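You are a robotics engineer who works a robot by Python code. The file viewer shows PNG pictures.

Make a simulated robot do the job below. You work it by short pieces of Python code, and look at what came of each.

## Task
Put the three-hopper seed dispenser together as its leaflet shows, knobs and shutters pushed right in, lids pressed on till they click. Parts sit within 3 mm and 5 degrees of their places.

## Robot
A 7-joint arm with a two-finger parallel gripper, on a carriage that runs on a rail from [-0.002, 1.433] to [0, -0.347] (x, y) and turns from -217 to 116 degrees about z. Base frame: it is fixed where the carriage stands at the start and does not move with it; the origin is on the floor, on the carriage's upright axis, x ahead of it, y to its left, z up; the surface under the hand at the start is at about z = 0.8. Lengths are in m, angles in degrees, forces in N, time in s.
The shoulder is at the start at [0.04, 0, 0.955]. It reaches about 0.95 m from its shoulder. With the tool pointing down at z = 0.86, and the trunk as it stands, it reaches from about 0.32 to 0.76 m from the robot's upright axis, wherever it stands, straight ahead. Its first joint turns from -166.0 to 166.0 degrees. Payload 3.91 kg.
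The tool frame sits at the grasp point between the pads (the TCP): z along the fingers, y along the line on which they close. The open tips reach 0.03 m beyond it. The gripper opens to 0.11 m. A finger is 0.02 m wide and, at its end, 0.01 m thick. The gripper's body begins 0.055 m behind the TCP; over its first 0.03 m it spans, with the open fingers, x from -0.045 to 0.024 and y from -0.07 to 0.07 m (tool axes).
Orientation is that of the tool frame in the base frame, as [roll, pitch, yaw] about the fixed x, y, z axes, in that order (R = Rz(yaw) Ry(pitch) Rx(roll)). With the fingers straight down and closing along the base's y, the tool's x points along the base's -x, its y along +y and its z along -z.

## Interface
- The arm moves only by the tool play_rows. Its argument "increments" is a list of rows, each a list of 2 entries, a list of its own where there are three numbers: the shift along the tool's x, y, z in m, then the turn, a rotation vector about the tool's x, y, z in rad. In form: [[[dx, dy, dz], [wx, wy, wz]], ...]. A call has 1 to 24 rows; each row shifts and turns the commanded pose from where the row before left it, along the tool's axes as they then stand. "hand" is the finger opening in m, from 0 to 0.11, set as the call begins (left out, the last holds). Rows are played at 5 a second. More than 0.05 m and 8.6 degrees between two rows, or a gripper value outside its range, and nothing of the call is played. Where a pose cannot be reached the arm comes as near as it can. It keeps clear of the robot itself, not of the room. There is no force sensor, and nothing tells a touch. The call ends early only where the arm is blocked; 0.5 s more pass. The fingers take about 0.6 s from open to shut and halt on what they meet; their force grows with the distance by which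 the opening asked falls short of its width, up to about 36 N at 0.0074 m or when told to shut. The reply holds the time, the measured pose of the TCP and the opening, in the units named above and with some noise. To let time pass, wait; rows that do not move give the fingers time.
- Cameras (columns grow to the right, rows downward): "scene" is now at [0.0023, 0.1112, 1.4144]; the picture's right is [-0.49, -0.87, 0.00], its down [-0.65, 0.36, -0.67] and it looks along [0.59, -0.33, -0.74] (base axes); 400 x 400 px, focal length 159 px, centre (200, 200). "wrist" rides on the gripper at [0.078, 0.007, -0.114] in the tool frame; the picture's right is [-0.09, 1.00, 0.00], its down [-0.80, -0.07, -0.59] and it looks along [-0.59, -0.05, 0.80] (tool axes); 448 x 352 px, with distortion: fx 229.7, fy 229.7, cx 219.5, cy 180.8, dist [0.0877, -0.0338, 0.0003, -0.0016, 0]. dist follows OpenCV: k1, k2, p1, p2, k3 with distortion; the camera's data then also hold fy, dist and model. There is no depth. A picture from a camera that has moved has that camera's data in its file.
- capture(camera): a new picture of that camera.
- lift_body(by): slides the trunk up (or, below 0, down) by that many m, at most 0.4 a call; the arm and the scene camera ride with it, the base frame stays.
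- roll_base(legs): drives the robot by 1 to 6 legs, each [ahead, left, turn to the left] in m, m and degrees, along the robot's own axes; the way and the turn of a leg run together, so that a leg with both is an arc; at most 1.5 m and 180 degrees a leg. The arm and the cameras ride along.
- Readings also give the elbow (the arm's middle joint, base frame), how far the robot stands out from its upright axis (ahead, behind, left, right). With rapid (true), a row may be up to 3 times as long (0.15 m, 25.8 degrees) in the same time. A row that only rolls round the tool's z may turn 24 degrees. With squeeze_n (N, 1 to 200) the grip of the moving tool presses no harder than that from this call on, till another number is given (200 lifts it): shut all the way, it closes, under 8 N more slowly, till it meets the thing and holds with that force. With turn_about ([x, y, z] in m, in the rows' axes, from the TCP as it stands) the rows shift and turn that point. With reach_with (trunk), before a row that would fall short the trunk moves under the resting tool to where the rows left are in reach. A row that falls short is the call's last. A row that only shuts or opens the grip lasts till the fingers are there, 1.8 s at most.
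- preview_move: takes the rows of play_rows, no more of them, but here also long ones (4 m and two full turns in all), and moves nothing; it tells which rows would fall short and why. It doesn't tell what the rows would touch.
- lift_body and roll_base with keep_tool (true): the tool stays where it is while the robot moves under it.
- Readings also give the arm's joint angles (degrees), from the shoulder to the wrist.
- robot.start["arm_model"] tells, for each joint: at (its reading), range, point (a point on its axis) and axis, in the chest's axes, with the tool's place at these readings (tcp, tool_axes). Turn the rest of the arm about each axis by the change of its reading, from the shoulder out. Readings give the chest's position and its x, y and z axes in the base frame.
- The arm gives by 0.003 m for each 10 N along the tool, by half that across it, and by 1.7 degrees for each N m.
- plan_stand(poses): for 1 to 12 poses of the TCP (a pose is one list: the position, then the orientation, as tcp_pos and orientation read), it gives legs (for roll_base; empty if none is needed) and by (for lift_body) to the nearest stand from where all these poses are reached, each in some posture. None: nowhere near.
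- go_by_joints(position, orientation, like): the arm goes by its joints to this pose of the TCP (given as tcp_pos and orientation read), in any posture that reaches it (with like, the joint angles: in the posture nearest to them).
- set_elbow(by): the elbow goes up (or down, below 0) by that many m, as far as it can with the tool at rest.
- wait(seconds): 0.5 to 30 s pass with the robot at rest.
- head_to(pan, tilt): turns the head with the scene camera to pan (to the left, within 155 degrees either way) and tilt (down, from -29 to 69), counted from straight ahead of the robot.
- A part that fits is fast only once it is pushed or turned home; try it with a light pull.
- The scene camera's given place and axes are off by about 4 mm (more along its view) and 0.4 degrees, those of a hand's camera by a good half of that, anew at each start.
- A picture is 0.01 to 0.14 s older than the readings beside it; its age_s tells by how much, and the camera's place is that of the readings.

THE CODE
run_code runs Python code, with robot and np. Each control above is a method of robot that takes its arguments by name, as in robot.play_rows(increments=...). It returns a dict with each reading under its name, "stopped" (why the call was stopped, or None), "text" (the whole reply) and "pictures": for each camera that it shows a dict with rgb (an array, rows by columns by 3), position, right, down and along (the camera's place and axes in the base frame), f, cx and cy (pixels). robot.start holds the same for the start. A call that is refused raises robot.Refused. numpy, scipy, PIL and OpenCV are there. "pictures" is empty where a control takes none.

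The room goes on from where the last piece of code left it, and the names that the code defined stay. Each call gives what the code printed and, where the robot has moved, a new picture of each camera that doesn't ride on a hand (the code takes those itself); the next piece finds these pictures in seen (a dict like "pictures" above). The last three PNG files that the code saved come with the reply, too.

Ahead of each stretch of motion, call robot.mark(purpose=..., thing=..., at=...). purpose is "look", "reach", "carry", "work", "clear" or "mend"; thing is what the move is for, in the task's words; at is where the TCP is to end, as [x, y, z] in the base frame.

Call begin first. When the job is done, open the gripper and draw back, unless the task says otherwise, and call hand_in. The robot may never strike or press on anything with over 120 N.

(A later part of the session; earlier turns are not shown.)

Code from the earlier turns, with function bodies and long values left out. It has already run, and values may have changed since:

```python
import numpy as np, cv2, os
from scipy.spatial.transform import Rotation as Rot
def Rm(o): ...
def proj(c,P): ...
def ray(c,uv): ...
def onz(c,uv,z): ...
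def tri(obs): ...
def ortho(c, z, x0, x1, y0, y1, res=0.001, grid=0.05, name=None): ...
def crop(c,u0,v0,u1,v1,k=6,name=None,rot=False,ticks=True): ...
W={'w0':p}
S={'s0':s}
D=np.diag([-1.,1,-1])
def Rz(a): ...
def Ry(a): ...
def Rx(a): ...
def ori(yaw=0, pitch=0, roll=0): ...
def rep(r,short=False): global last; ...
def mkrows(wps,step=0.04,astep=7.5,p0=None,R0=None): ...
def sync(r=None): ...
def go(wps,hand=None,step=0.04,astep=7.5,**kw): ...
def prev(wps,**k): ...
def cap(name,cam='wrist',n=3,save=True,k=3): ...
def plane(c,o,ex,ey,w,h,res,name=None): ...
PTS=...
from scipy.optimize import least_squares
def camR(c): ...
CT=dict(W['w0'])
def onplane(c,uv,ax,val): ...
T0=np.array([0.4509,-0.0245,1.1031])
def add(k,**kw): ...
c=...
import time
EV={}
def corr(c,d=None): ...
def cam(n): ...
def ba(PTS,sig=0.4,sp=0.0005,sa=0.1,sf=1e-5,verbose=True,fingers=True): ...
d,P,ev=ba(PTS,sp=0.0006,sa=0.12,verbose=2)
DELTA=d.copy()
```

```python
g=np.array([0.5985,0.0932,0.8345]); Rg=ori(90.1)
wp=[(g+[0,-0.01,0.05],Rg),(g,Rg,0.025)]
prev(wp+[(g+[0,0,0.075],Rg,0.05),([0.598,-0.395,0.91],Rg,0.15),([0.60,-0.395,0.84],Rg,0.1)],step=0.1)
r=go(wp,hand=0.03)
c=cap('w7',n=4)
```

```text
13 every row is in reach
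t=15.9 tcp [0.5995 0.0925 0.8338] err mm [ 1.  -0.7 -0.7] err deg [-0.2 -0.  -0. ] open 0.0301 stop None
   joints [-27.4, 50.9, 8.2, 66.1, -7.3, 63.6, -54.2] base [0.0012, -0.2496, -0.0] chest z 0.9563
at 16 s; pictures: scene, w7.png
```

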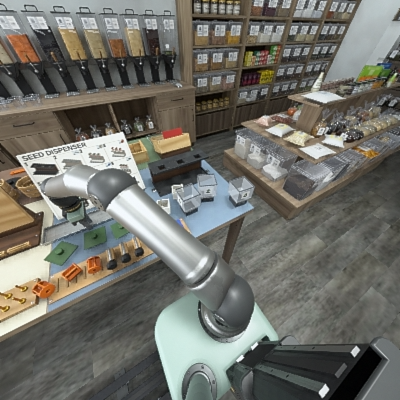

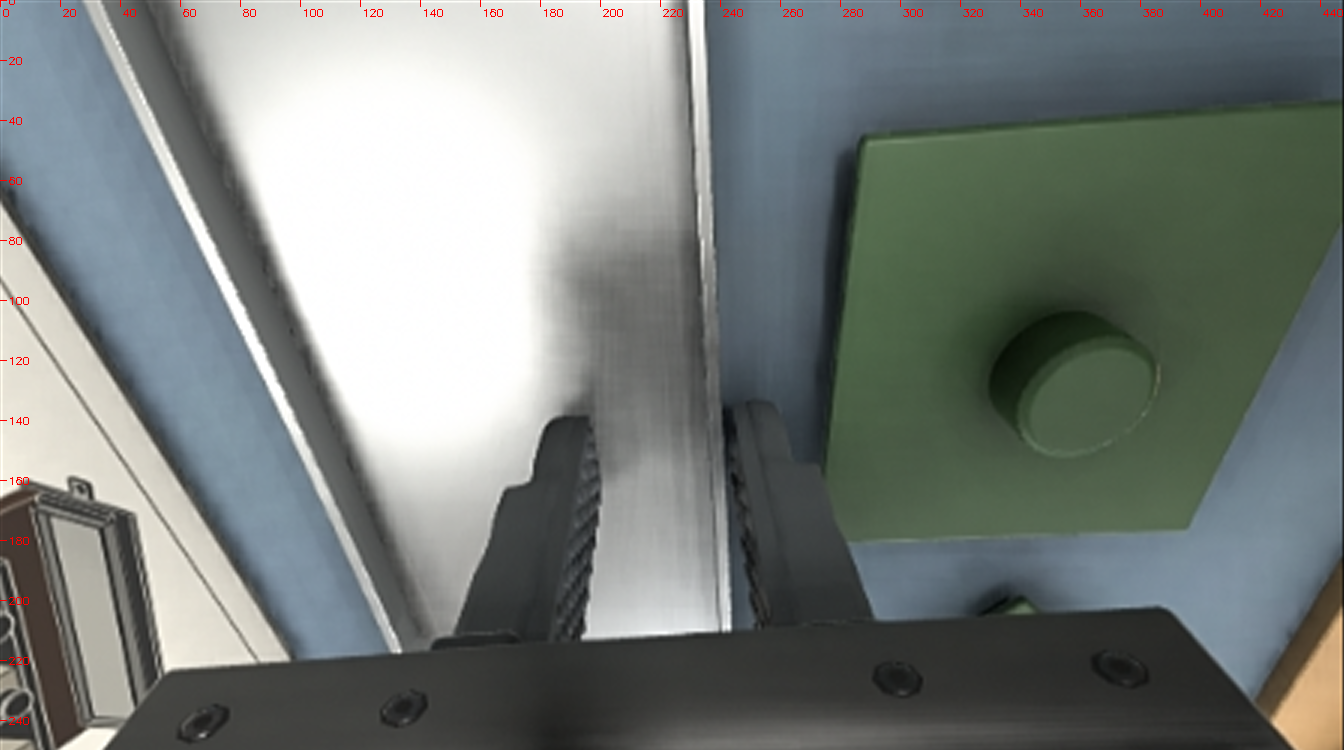

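```python
c=cam('w7')
print(c['position'])
print(proj(c,[P['lid2_fm'],P['lid2_fp'],P['lid2_knob']]))
print('front wall',onz(c,[(232.5,0),(236,80),(238,140),(242,205)],0.8147).round(4))
print('back wall',onz(c,[(29,0),(65,75),(132,215)],0.8147).round(4))
print('tips',proj(corr(CT),[[0.01,-0.015,0.03],[0.01,0.015,0.03],[0.01,0,0.03],[0.01,0,0.02],[0.01,0,-0.03]]))
crop(W['w7'],150,90,310,220,8,'a.png')
S['s7']=seen['scene']
ortho(S['s7'],0.81,0.3,0.85,-0.4,0.35,0.0007,name='b.png');
```

```text
[0.59325157 0.01422452 0.94889309]
[[288.79128515  48.47348721]
 [270.74071594 179.37370155]
 [358.52172154 133.70269846]]
front wall [[0.5876 0.0134 0.8147]
 [0.5876 0.0464 0.8147]
 [0.588  0.0821 0.8147]
 [0.5875 0.1387 0.8147]]
back wall [[0.6775 0.0062 0.8147]
 [0.6773 0.0369 0.8147]
 [0.6763 0.1412 0.8147]]
tips [[198.99783366 138.75136252]
 [242.82406465 134.95059512]
 [220.796232   136.89431493]
 [220.88295415 143.8039223 ]
 [221.4929216  193.28404211]]
at 16 s; pictures: a.png, b.png
```

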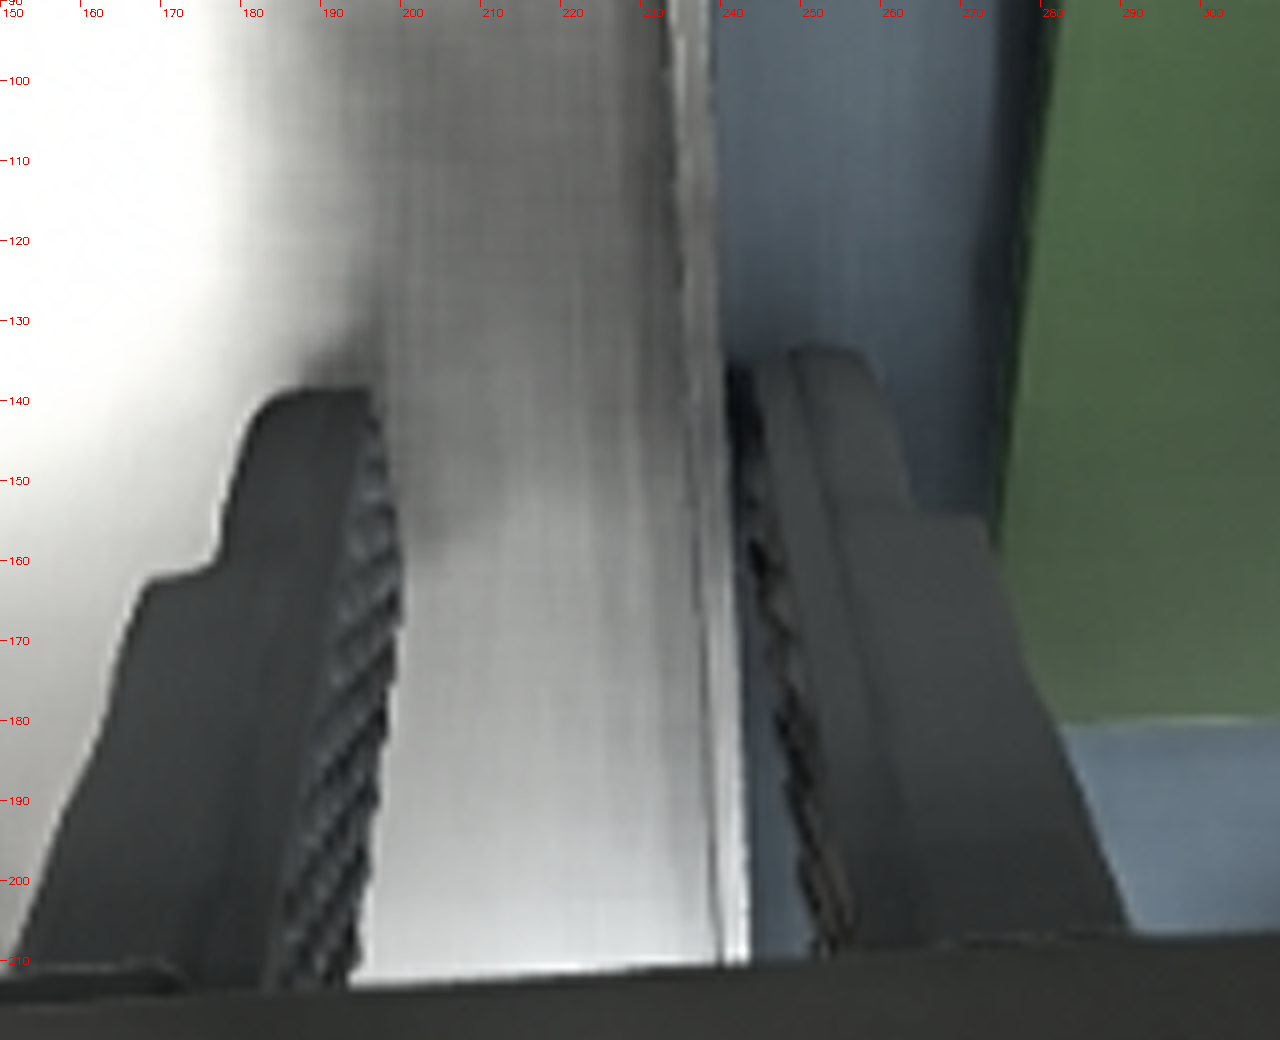

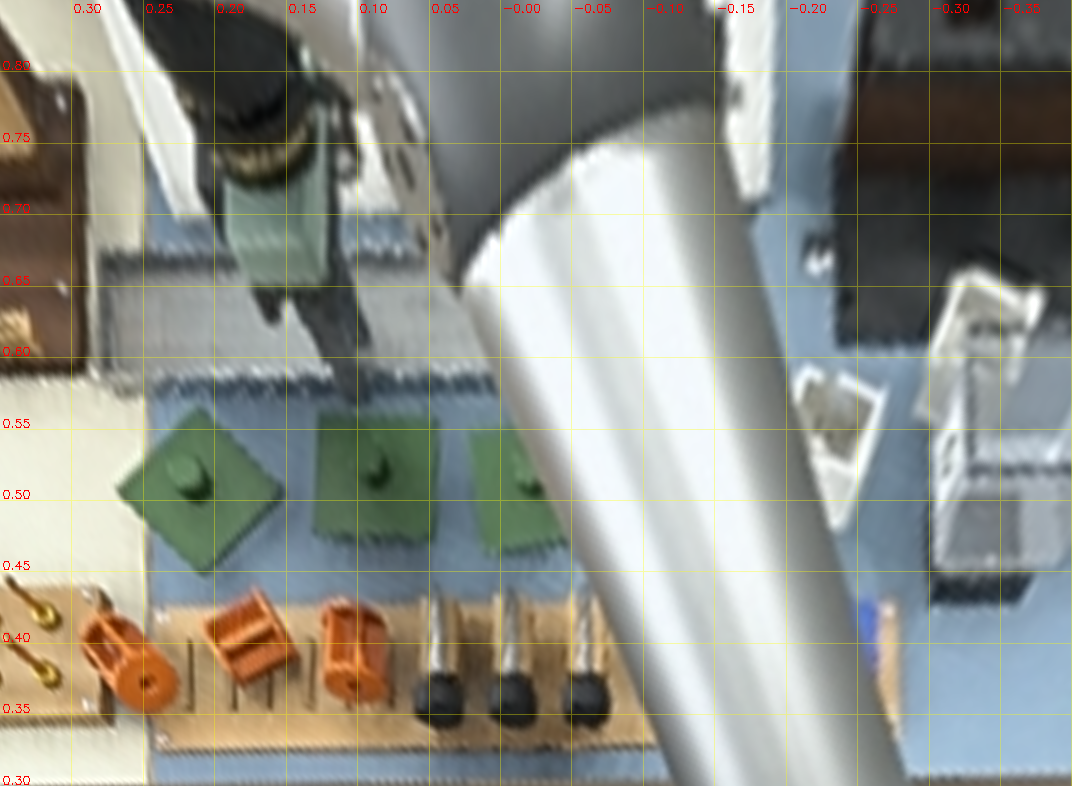

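```python
robot.mark(purpose='mend',thing='tray',at=[0.589,0.025,0.875])
r=go([(g+[0,0,0.025],Rg),([0.589,0.025,0.875],Rg)])
c=cap('w8',n=4)
ortho(cam('w8'),0.8147,0.5,0.75,-0.08,0.12,0.00025,grid=0.01,name='a.png');
```

```text
t=17.4 tcp [0.5888 0.0259 0.8742] err mm [-0.2  0.9 -0.8] err deg [-0.3  0.1 -0. ] open 0.0301 stop None
   joints [-21.5, 41.7, 8.8, 76.6, -6.8, 62.4, -58.7] base [0.0012, -0.2496, -0.0] chest z 0.9562
at 17 s; pictures: scene, w8.png, a.png
```

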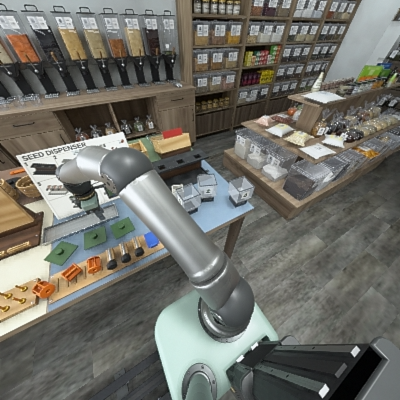

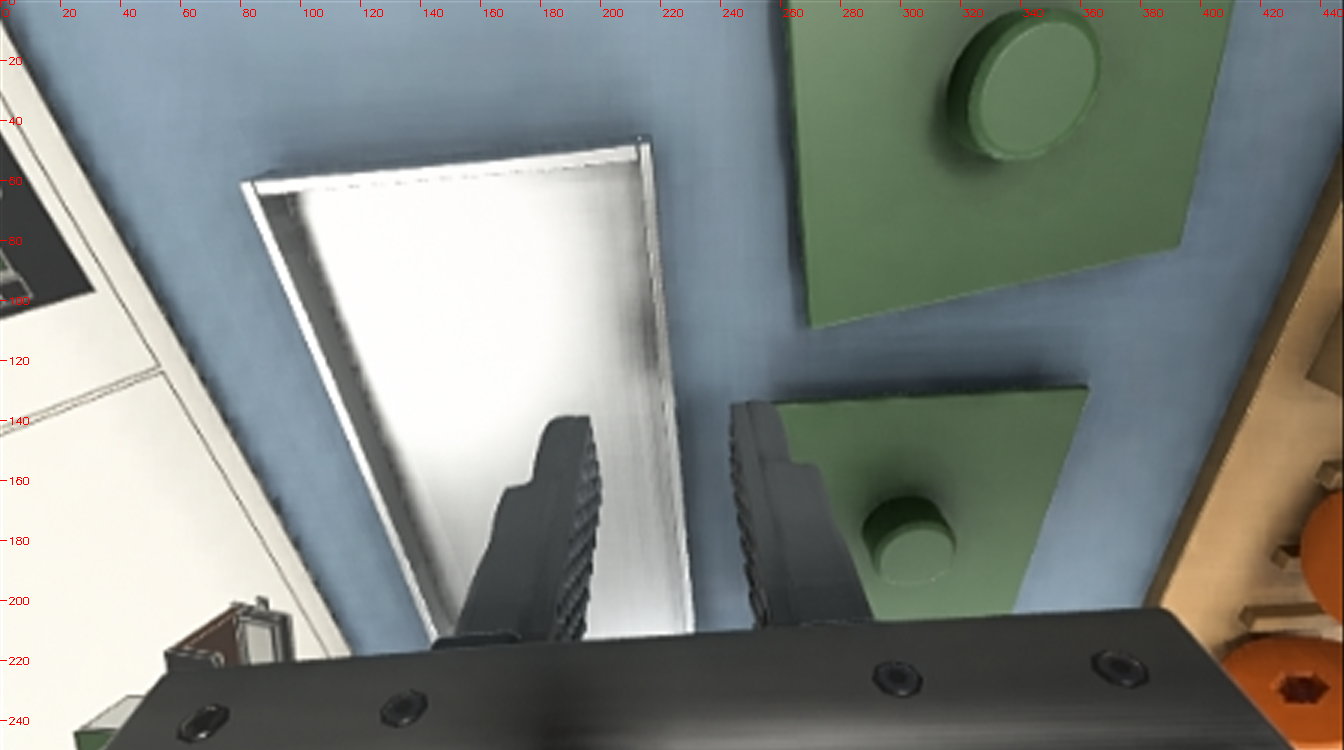

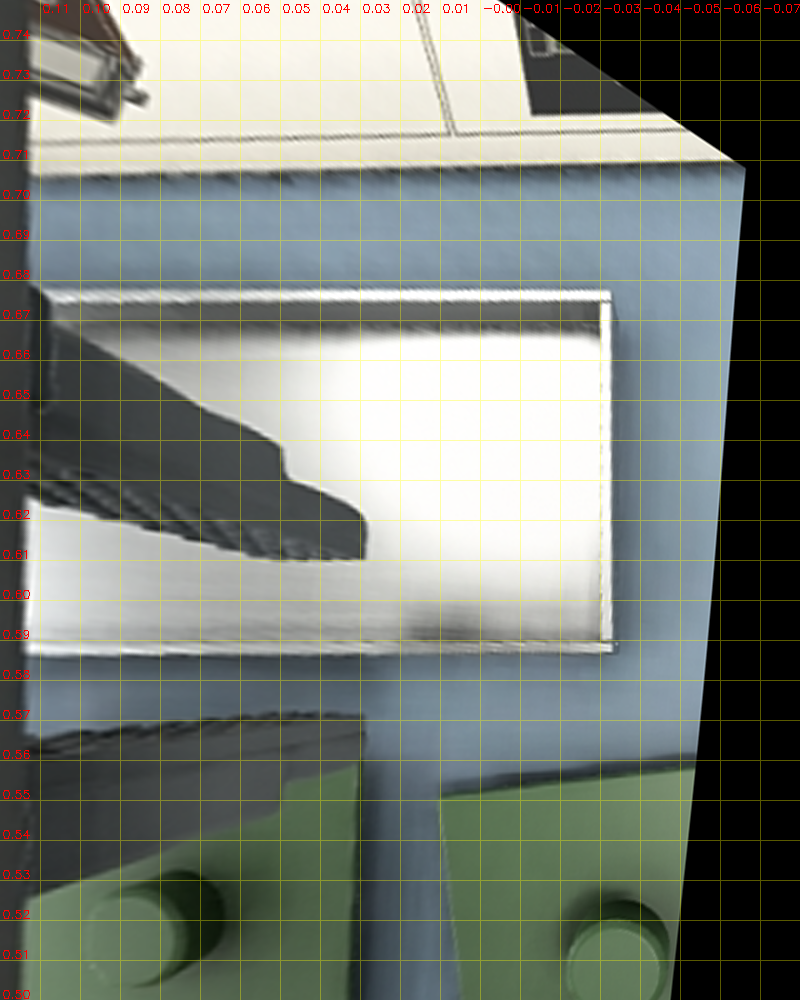

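```python
crop(W['w8'],250,0,448,250,5,'a.png')
crop(W['w7'],260,20,448,200,6,'b.png')
crop(W['w0'],180,0,448,135,5,'c.png');
```

```text
at 17 s; pictures: a.png, b.png, c.png
```

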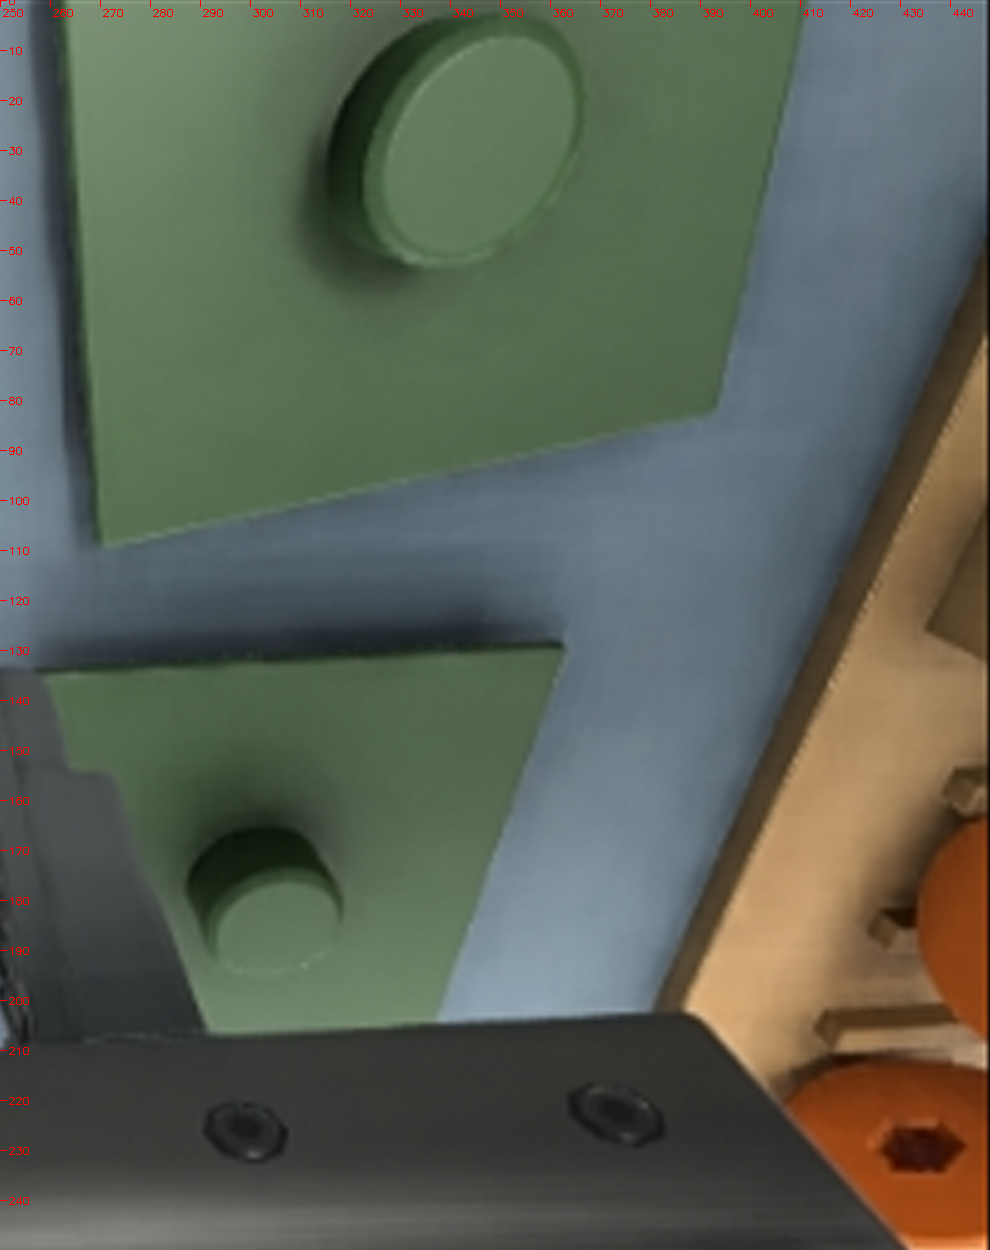

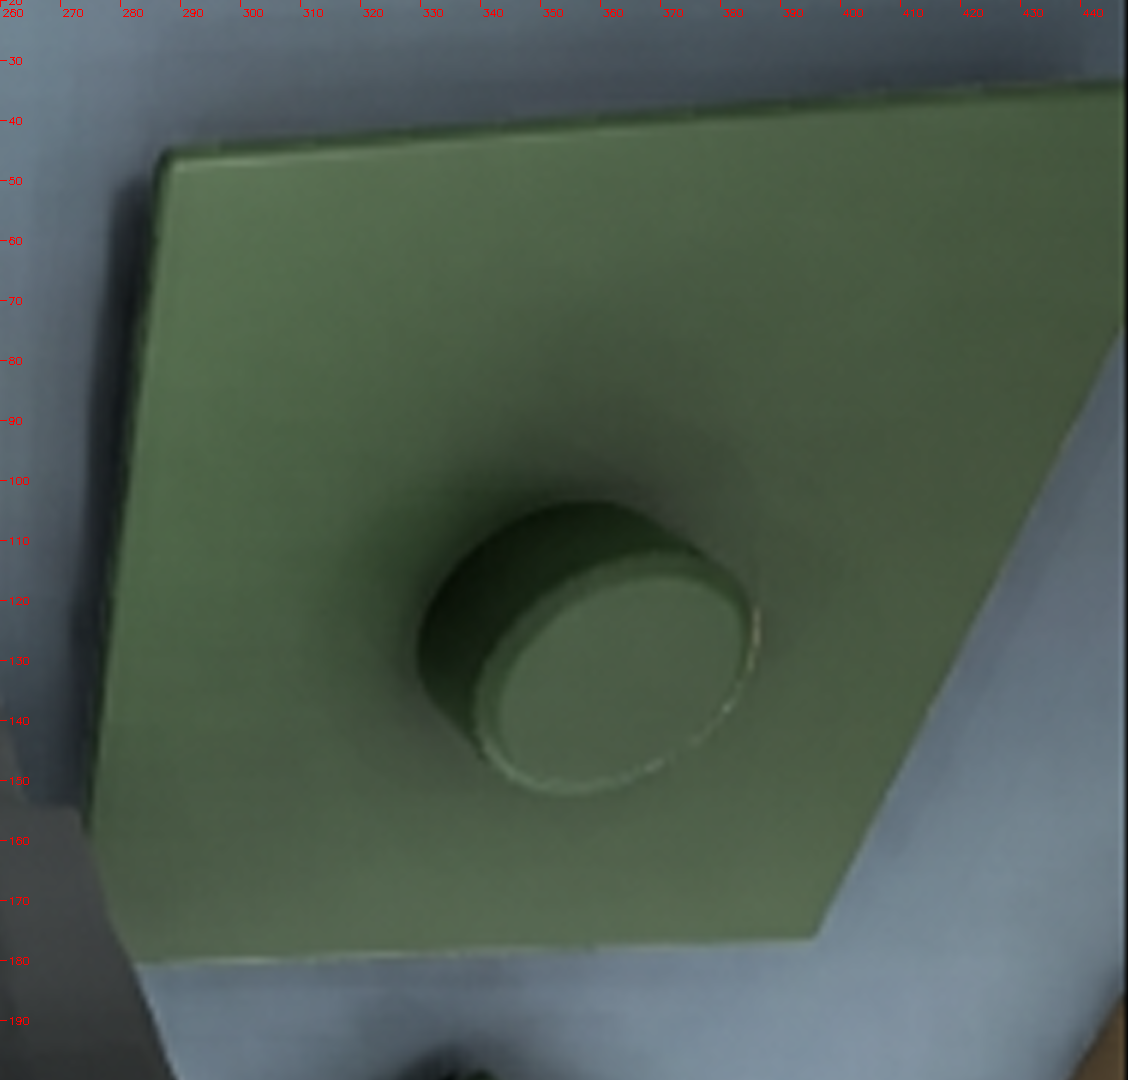

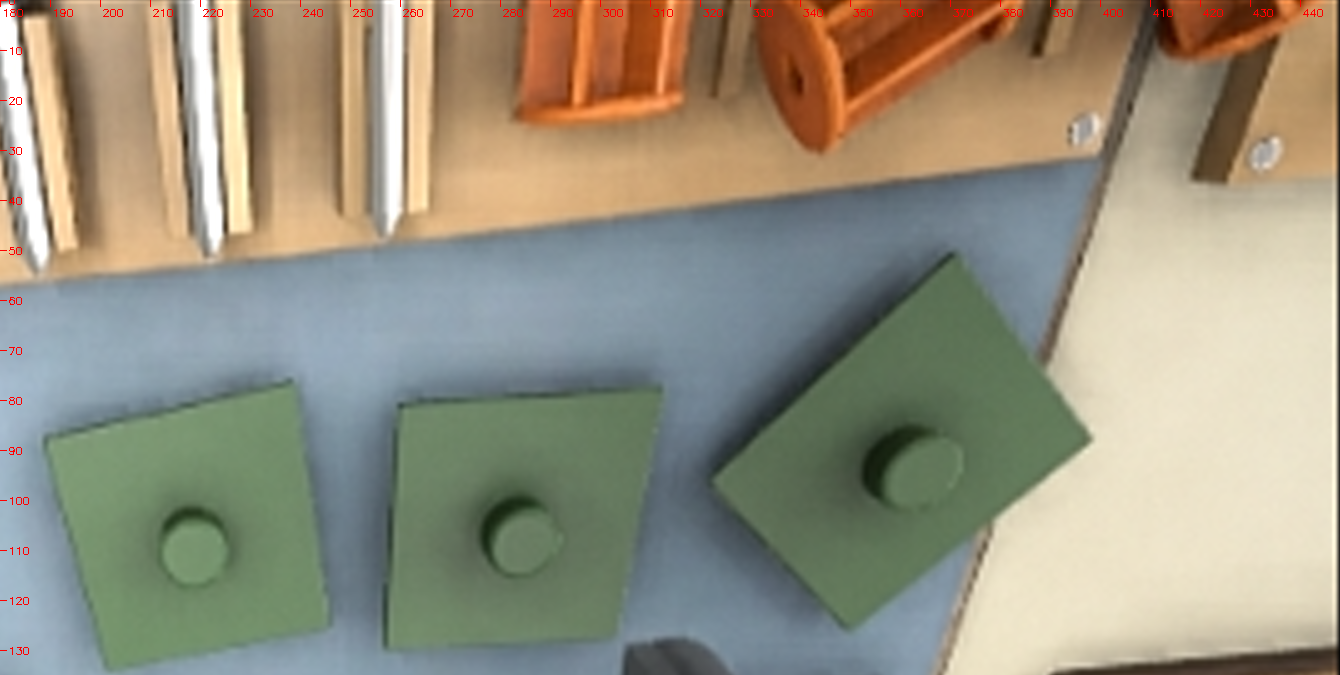

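```python
add('lid1_fp',w8=(270.6,109.6),w0=(246,125)); add('lid1_np',w8=(393.4,82),w0=(238.6,76.3),w6=(301,75.3))
add('lid1_knob',w8=(345.6,29),w0=(218.9,110.2))
add('lid2_nm',w8=(363,130),w0=(259.8,81),w6=(291,99.5))
add('lid2_knob',w8=(305.2,185.2),w7=(363.3,133.5),w0=(285.3,107.9))
add('lid2_fm',w7=(287.8,47.2)); add('lid2_np',w7=(396.2,176.5),w0=(312.6,77.6),w6=(285,146.5))
add('lid3_knob',w0=(365.3,94.8))
d,P,ev=ba(PTS,sp=0.0005,sa=0.08,verbose=1); DELTA=d.copy(); EV.update(ev)
for k in P:
    if k[:2] in('h1','h2','h3','gu','ba','sh','C_','li','tr'): print(k,P[k].round(4))
c=cam('w8')
print(onz(c,[(80.3,61),(216.8,48),(231,209),(143,212)],0.8147).round(4))
print('tips',proj(corr(CT),[[0.01,-0.015,0.03],[0.01,0.015,0.03]]))
```

```text
delta mm [-1.05 -0.21 -0.63] deg [-0.32 -0.28  0.29] f -0.0 sd [0.63 1.37 1.69] [0.11 0.12 0.14] 0.0 cost 44.0
w0 [ 0.2 -0.2  0. ] [-0.03 -0.02  0.01]
w3 [-0.  -0.1  0.2] [-0.09 -0.01  0.02]
w4 [0.2 0.5 0.2] [ 0.09 -0.03  0.01]
w5 [-0.1 -0.2 -0.4] [-0.1   0.02 -0.13]
w6 [-0.2 -0.5  0.6] [-0.01  0.03 -0.02]
w7 [ 0.1 -0.2 -0.3] [-0.02 -0.01  0.01]
w8 [-0.1  1.2  0.3] [0.06 0.01 0.01]
C_nm [ 0.5287 -0.3506  0.8653]
C_np [ 0.547  -0.2967  0.8655]
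C_fp [ 0.5999 -0.3159  0.8672]
C_fm [ 0.5808 -0.3682  0.868 ]
basecorner [ 0.6152 -0.2475  0.8032]
shelfcorner [ 0.6497 -0.2508  0.933 ]
guideL [ 0.6401 -0.2521  0.8151]
tray_nm [ 0.5975 -0.0764  0.8169]
tray_fm [ 0.6871 -0.0756  0.817 ]
lid1_nm [ 0.4755 -0.08    0.8117]
lid1_fm [ 0.5585 -0.0705  0.8136]
lid1_knob [ 0.5119 -0.0334  0.8267]
baseR [ 0.6136 -0.5757  0.8056]
shelfback [ 0.7566 -0.2533  0.9282]
guideLi [ 0.6416 -0.2602  0.811 ]
guideRi [ 0.6395 -0.5648  0.8135]
h1_np [ 0.6659 -0.2889  0.9314]
h1_fp [ 0.7042 -0.2898  0.9298]
h1_fm [ 0.7044 -0.3275  0.9292]
h1_nm [ 0.6658 -0.3271  0.9308]
h2_nm [ 0.6629 -0.4275  0.9353]
h3_fp [ 0.7024 -0.4987  0.9309]
tray_np [0.5966 0.2242 0.8162]
lid1_fp [0.5494 0.0139 0.812 ]
lid2_fm [0.5605 0.0349 0.8119]
lid2_fp [0.5652 0.119  0.8106]
lid3_f [0.5721 0.2023 0.8114]
lid3_n [0.4524 0.2023 0.8128]
lid2_knob [0.5194 0.079  0.8275]
lid3_knob [0.5117 0.204  0.8266]
lid1_np [0.4652 0.0037 0.8125]
lid2_nm [0.476  0.0383 0.8128]
lid2_np [0.4798 0.1223 0.8133]
[[ 0.6771 -0.0305  0.8147]
 [ 0.5866 -0.0307  0.8147]
 [ 0.5867  0.1138  0.8147]
 [ 0.6777  0.1088  0.8147]]
tips [[198.77649438 137.78577103]
 [242.6620022  133.9237007 ]]
at 17 s; pictures: none, as the robot has not moved
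```

```python
ns=[n for n in W if 'tcp' in W[n]]
MP=np.mean([W[n]['R'].T@(W[n]['position']-W[n]['tcp']) for n in ns]+[CT['position']],0)
MR=Rot.from_matrix([W[n]['R'].T@camR(W[n]) for n in ns]+[camR(CT)]).mean().as_matrix()
print(MP,MR)
def fuse(c):
    if 'raw' not in c: c['raw']=(c['position'].copy(),camR(c))
    p1,R1=c['raw']; p2=c['tcp']+c['R']@MP; R2=c['R']@MR
    c['position']=(p1+p2)/2; R_=Rot.from_matrix([R1,R2]).mean().as_matrix(); c['right'],c['down'],c['along']=R_.T
    c['Rf']=R_@MR.T; c['tf']=c['position']-c['Rf']@MP
import copy
W['w0']['tcp']=T0; W['w0']['R']=D
Wraw=copy.deepcopy(W)
for n in W: fuse(W[n])
CT['position']=MP; CT['right'],CT['down'],CT['along']=MR.T
d,P,ev=ba(PTS,sp=0.0004,sa=0.06,verbose=1); DELTA=d.copy(); EV.update(ev)
for k in P:
    if k[:2] in('h1','h2','h3','gu','ba','sh','C_','tr'): print(k,P[k].round(4))
print(onz(cam('w8'),[(80.3,61),(216.8,48),(231,209),(143,212)],P['tray_nm'][2]).round(4))
_cap=cap
def cap(name,cam='wrist',n=3,save=True,k=3):
    c=_cap(name,cam,n,save,k)
    if cam=='wrist': fuse(c)
    return c
```

```text
[ 0.07788648  0.00687408 -0.11374501] [[-8.81822594e-02 -8.01235321e-01 -5.91815722e-01]
 [ 9.96104305e-01 -7.07397430e-02 -5.26507600e-02]
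 [ 3.20756540e-04 -5.94153052e-01  8.04351943e-01]]
delta mm [-1.09  0.02 -0.49] deg [-0.27 -0.26  0.27] f -0.0 sd [0.58 1.33 1.64] [0.1  0.1  0.12] 0.0 cost 42.1
w0 [ 0.  -0.1  0. ] [-0.01 -0.   -0.  ]
w3 [ 0.1 -0.1  0.2] [-0.07 -0.03  0.03]
w4 [0.1 0.4 0.2] [ 0.04 -0.01  0.01]
w5 [-0.1 -0.3 -0.4] [-0.09  0.02 -0.09]
w6 [-0.  -0.2  0.1] [-0.01  0.   -0.01]
w7 [-0.1 -0.  -0.1] [-0.01  0.    0.  ]
w8 [-0.1  0.6  0.2] [0.03 0.01 0.  ]
C_nm [ 0.5289 -0.3507  0.8652]
C_np [ 0.5472 -0.2967  0.8654]
C_fp [ 0.6002 -0.316   0.8669]
C_fm [ 0.581  -0.3682  0.868 ]
basecorner [ 0.6155 -0.2476  0.8029]
shelfcorner [ 0.6499 -0.2509  0.9329]
guideL [ 0.6404 -0.2522  0.8147]
tray_nm [ 0.5976 -0.0764  0.8167]
tray_fm [ 0.6873 -0.0756  0.8167]
baseR [ 0.6136 -0.5749  0.8065]
shelfback [ 0.7565 -0.2534  0.9286]
guideLi [ 0.6418 -0.2603  0.8109]
guideRi [ 0.6394 -0.564   0.8145]
h1_np [ 0.666  -0.2889  0.9315]
h1_fp [ 0.7042 -0.2897  0.9301]
h1_fm [ 0.7044 -0.3274  0.9295]
h1_nm [ 0.6659 -0.3271  0.931 ]
h2_nm [ 0.6629 -0.4273  0.9356]
h3_fp [ 0.7022 -0.4981  0.9315]
tray_np [0.5966 0.2243 0.8159]
[[ 0.6762 -0.0306  0.8167]
 [ 0.5867 -0.0309  0.8167]
 [ 0.5866  0.1116  0.8167]
 [ 0.6765  0.1069  0.8167]]
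at 17 s; pictures: none, as the robot has not moved
```

```python
g=np.array([0.5875,0.1373,0.835]); Rg=ori(90.0)
robot.mark(purpose='reach',thing='tray',at=g.tolist())
r=go([(g+[0,-0.01,0.028],Rg),(g,Rg,0.02)])
c=cap('w9',n=2)
print(onz(cam('w9'),[(221,140)],0.8167))
```

```text
t=18.8 tcp [0.5866 0.136  0.8341] err mm [-0.9 -1.3 -0.9] err deg [-0.3  0.1 -0. ] open 0.0301 stop None
   joints [-31.0, 53.7, 9.0, 60.8, -8.1, 66.4, -50.3] base [0.0012, -0.2496, -0.0] chest z 0.9563
[[0.58675158 0.12417722 0.8167    ]]
at 19 s; pictures: scene, w9.png
```

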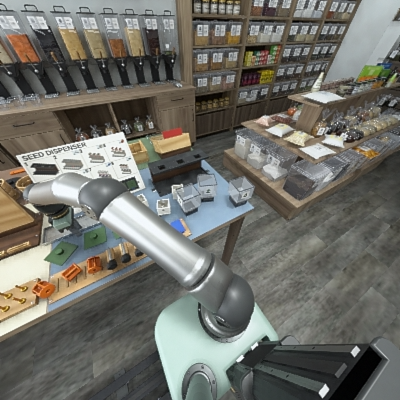

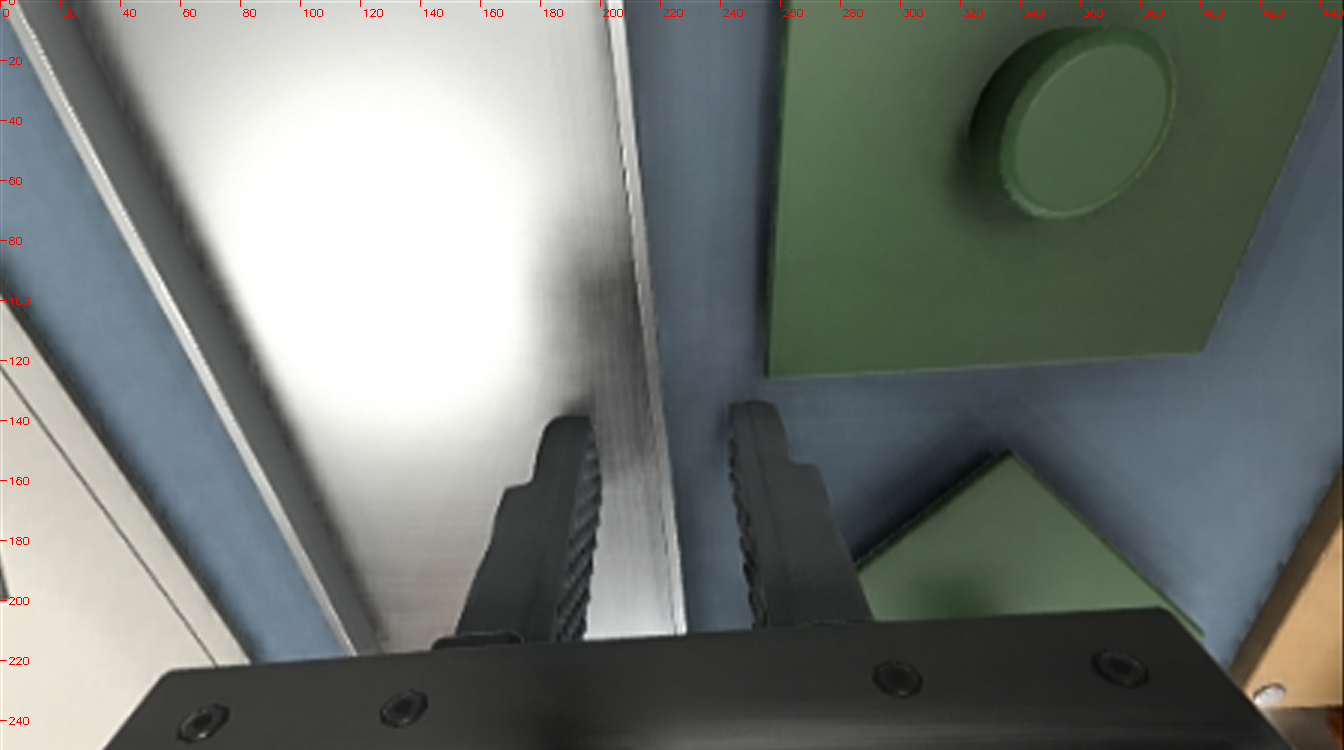

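```python
Z=[[0,0,0],[0,0,0]]
def grip(h,n=1,**kw):
    r=robot.play_rows(increments=[Z]*n,hand=h,**kw); rep(r,True); return r
print(W['w9']['tf'])
grip(0.0)
robot.mark(purpose='carry',thing='tray',at=[0.607,-0.3945,0.84])
r=go([(g+[0,0,0.035],Rg,0.015)])
c=cap('w10',n=2)
def intool(name,uv,ax,val):
    return onplane(corr(CT),uv,ax,val)
for n in ('w9','w10'):
    crop(W[n],0,0,260,225,4,n+'c.png')
```

```text
[0.5871147  0.13630328 0.83475376]
t=19.3 tcp [0.5866 0.1362 0.8342] err mm [-0.9 -1.1 -0.8] err deg [-0.3  0.1  0.1] open 0.0025 stop None
t=20.3 tcp [0.5853 0.136  0.8673] err mm [-2.2 -1.3 -2.7] err deg [-0.2  0.3 -0.1] open 0.0024 stop None
   joints [-30.8, 51.7, 9.4, 59.2, -7.8, 70.1, -50.6] base [0.0012, -0.2496, -0.0] chest z 0.9562
at 20 s; pictures: scene, w10.png, w9c.png, w10c.png
```

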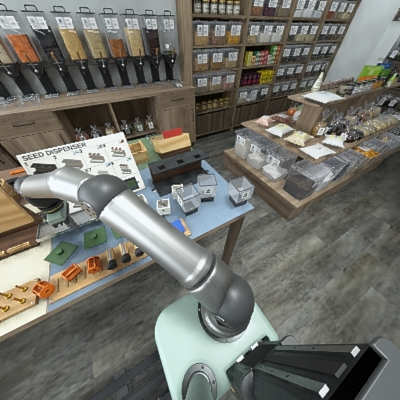

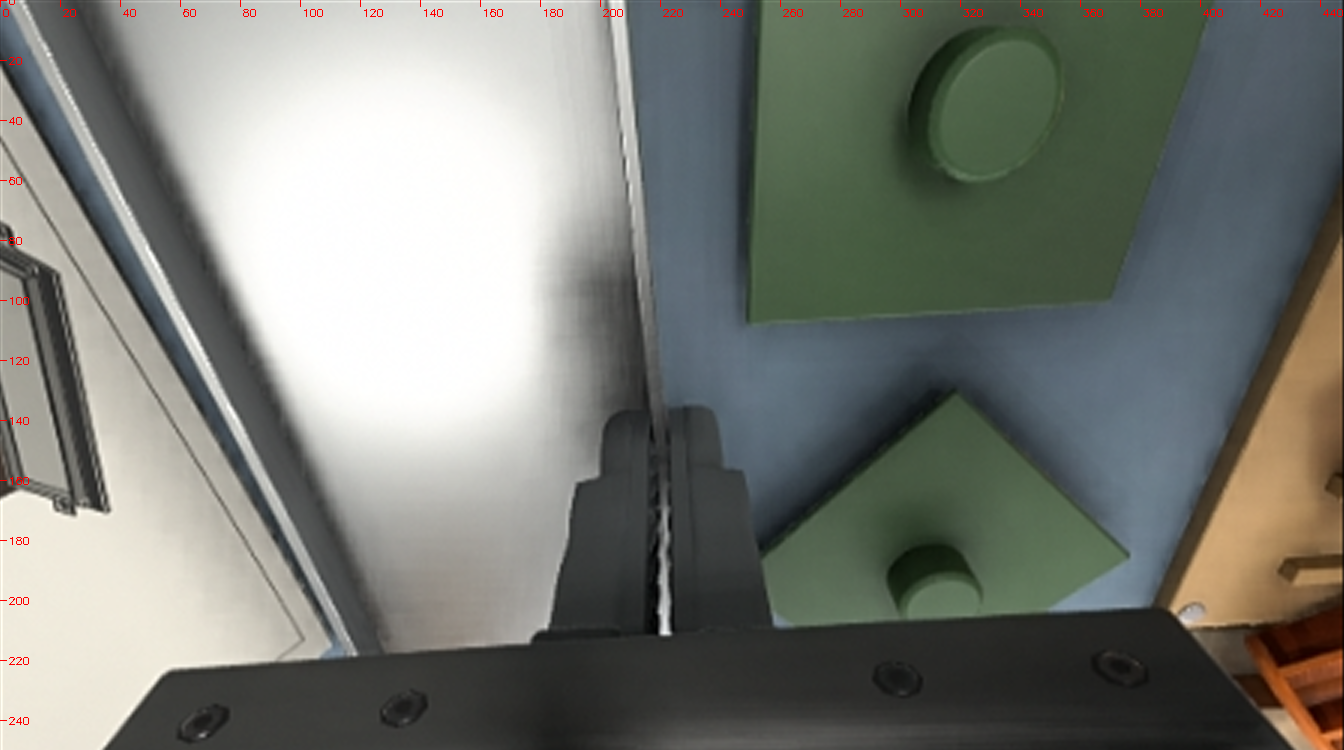

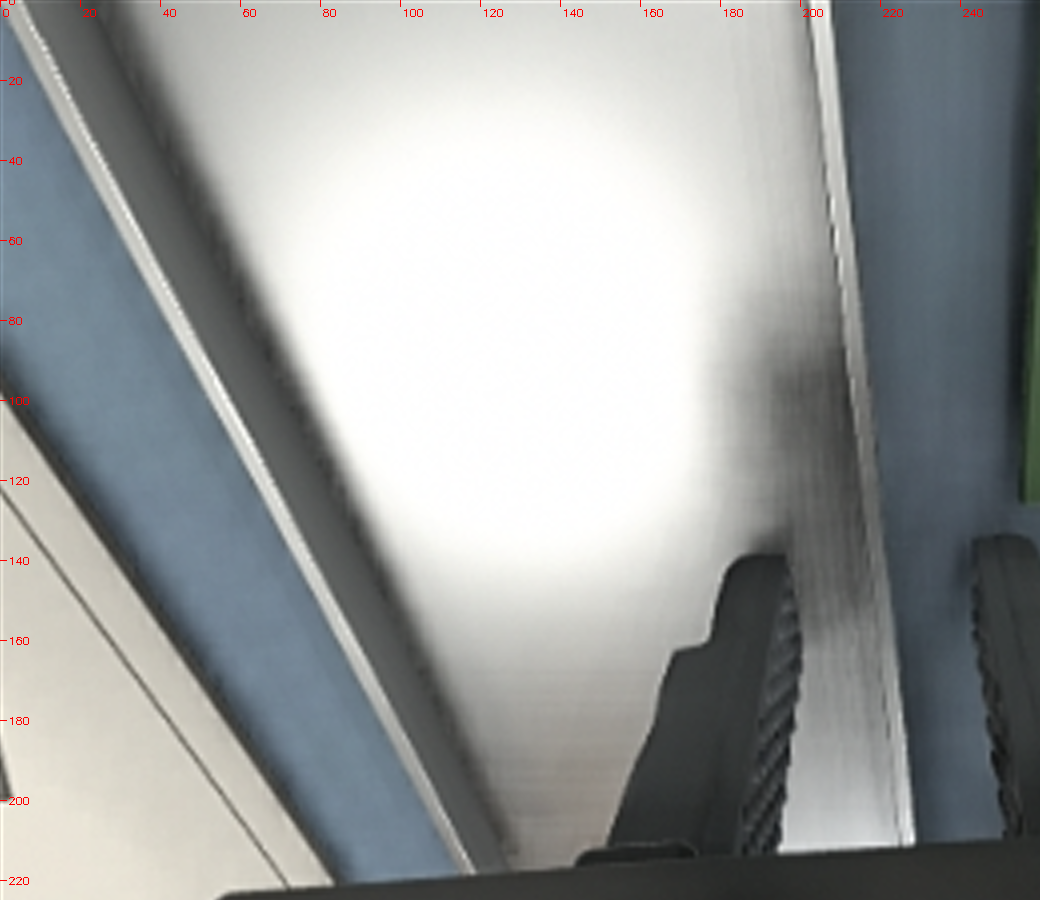

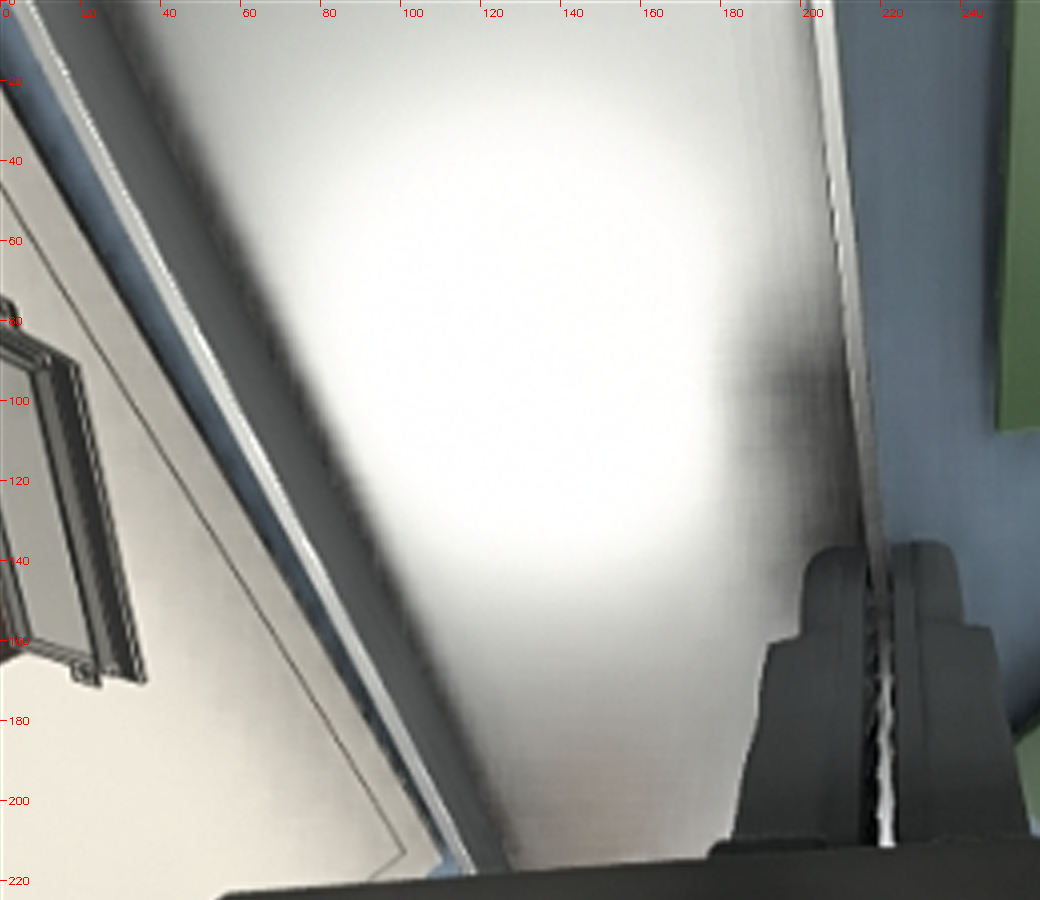

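```python
ct=corr(CT)
print(onplane(ct,[(55,225),(390,203),(17,268),(433,254),(27,281),(415,261)],0,0.024).round(4))
def trayp(Fx,Fz,th,y=-0.3952,yaw=-0.2):
    R=Rz(yaw)@Ry(-th)@ori(90); return (np.array([Fx,y,Fz])-R@np.array([0,0.00125,0.034]),R)
wp=[([0.590,0.125,0.905],Rg),([0.594,0.085,0.917],Rg),trayp(0.603,0.882,3,y=-0.35),trayp(0.609,0.880,5)]
prev(wp+[trayp(0.609,0.85,16),trayp(0.609,0.805,16)],step=0.05)
r=go(wp)
c=cap('w11',n=2)
```

```text
[[ 0.024  -0.0548 -0.0589]
 [ 0.024   0.0537 -0.0592]
 [ 0.024  -0.0561 -0.0746]
 [ 0.024   0.0531 -0.0776]
 [ 0.024  -0.0504 -0.0789]
 [ 0.024   0.048  -0.0793]]
15 every row is in reach
t=24.0 tcp [ 0.6056 -0.3943  0.9124] err mm [-1.7  0.9 -1.6] err deg [-0.5  0.  -0.2] open 0.0024 stop None
   joints [18.3, 31.9, 5.6, 87.1, -2.9, 56.1, -101.8] base [0.0012, -0.2496, -0.0] chest z 0.954
at 24 s; pictures: scene, w11.png
```

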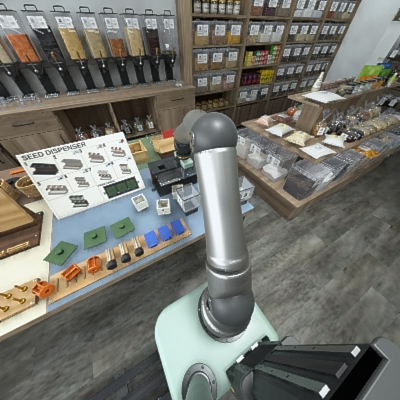

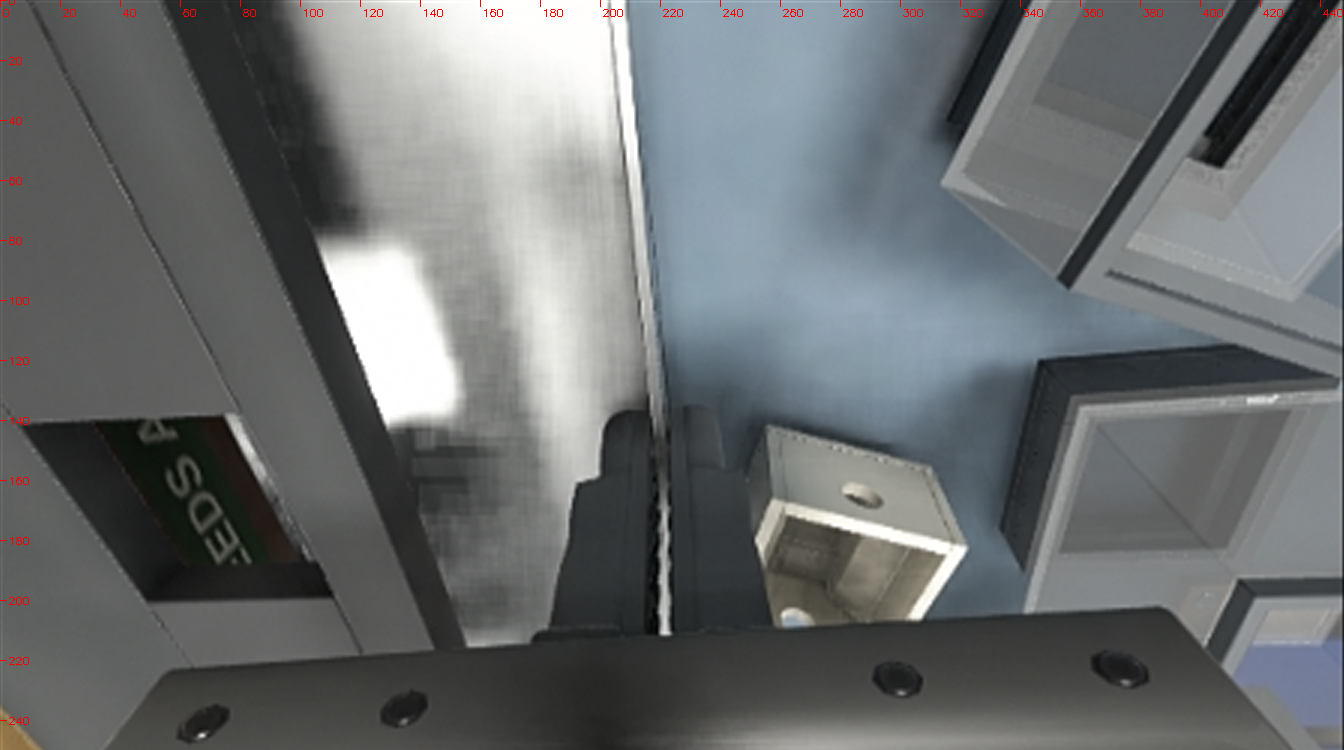

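```python
c=cam('w11'); print(W['w11']['tf'])
print('hole2',onz(c,[(7.5,141.5),(75.5,138),(110.5,199),(49.5,200.3)],0.931).round(4))
print('shelf edge',onz(c,[(54,0),(143,215)],0.931).round(4))
print(proj(c,[P['C_fm'],P['C_nm'],P['hop2_fp']]))
add('C_fm',w11=(257.7,166.3)); add('C_nm',w11=(322.5,182)); add('h2_nm',w11=(75.5,138)); add('h2_np',w11=(110.5,199),w4=(300.3,143.7))
add('hop2_fp',w11=(357,96))
d,P,ev=ba(PTS,sp=0.0004,sa=0.06,verbose=1); DELTA=d.copy(); EV.update(ev)
for k in P:
    if k[:2] in('h1','h2','h3','gu','ba','sh','C_','tr','ho'): print(k,P[k].round(4))
c=cam('w11')
print('hole2',onz(c,[(7.5,141.5),(75.5,138),(110.5,199),(49.5,200.3)],P['h2_nm'][2]).round(4))
print(onz(cam('w8'),[(80.3,61),(216.8,48)],P['tray_nm'][2]).round(4))
```

```text
[ 0.6062053  -0.39424888  0.91235631]
hole2 [[ 0.7058 -0.4285  0.931 ]
 [ 0.6712 -0.4288  0.931 ]
 [ 0.6695 -0.3907  0.931 ]
 [ 0.7062 -0.3908  0.931 ]]
shelf edge [[ 0.6532 -0.4778  0.931 ]
 [ 0.6544 -0.3775  0.931 ]]
[[260.71724885 166.47772273]
 [325.19609714 180.06273456]
 [362.86398814  96.85377455]]
delta mm [-0.45  0.68 -1.14] deg [-0.29 -0.22  0.07] f -0.0 sd [0.51 1.46 1.84] [0.09 0.1  0.09] 0.0 cost 50.6
w0 [-0.1 -0.4 -0. ] [-0.04  0.02 -0.02]
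w11 [-0.5  0.3 -0.5] [0.   0.02 0.01]
w3 [ 0.  -0.   0.2] [-0.06 -0.02  0.02]
w4 [0.3 1.  0.9] [ 0.03 -0.05  0.03]
w5 [ 0.1 -0.4 -0.1] [-0.09 -0.   -0.08]
w6 [ 0.  -0.2  0.1] [-0.02 -0.01 -0.01]
w7 [-0.  -0.1 -0.1] [-0.01 -0.    0.  ]
w8 [0.  0.6 0.1] [ 0.03  0.   -0.  ]
C_nm [ 0.5299 -0.3501  0.8675]
C_np [ 0.548  -0.2965  0.8669]
C_fp [ 0.6011 -0.3156  0.8683]
C_fm [ 0.5821 -0.3683  0.8689]
basecorner [ 0.6161 -0.2472  0.8043]
shelfcorner [ 0.6507 -0.2503  0.9341]
guideL [ 0.641  -0.2517  0.816 ]
tray_nm [ 0.5976 -0.0762  0.8181]
tray_fm [ 0.6872 -0.0751  0.8182]
hop1_fp [ 0.5055 -0.3015  0.926 ]
baseR [ 0.6152 -0.5741  0.8088]
shelfback [ 0.7574 -0.2524  0.9297]
guideLi [ 0.6424 -0.2598  0.8125]
guideRi [ 0.641  -0.5632  0.8168]
h1_np [ 0.6671 -0.2884  0.9324]
h1_fp [ 0.7053 -0.2891  0.9312]
h1_fm [ 0.7056 -0.3267  0.9307]
h1_nm [ 0.667  -0.3266  0.9321]
h2_nm [ 0.6673 -0.4295  0.9345]
h3_fp [ 0.7038 -0.4974  0.9331]
tray_np [0.5956 0.224  0.8171]
hop2_fp [ 0.5466 -0.4379  0.928 ]
hop1_fm [ 0.5063 -0.3862  0.925 ]
h2_np [ 0.666  -0.3922  0.9341]
hole2 [[ 0.701  -0.429   0.9345]
 [ 0.6674 -0.4294  0.9345]
 [ 0.6656 -0.3925  0.9345]
 [ 0.7012 -0.3925  0.9345]]
[[ 0.6757 -0.0301  0.8181]
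 [ 0.5864 -0.0307  0.8181]]
at 24 s; pictures: none, as the robot has not moved
```

```python
r=go([trayp(0.611,0.864,11),trayp(0.611,0.845,14),trayp(0.611,0.82,14),trayp(0.611,0.8065,14)],step=0.018)
c=cap('w12',n=2)
```

```text
t=25.6 tcp [ 0.6037 -0.3956  0.8406] err mm [-0.3 -0.4  0.8] err deg [-0.2  0.1 -0.2] open 0.0024 stop None
   joints [19.6, 33.5, 5.6, 98.6, 0.5, 34.5, -105.4] base [0.0012, -0.2496, -0.0] chest z 0.9546
at 26 s; pictures: scene, w12.png
```

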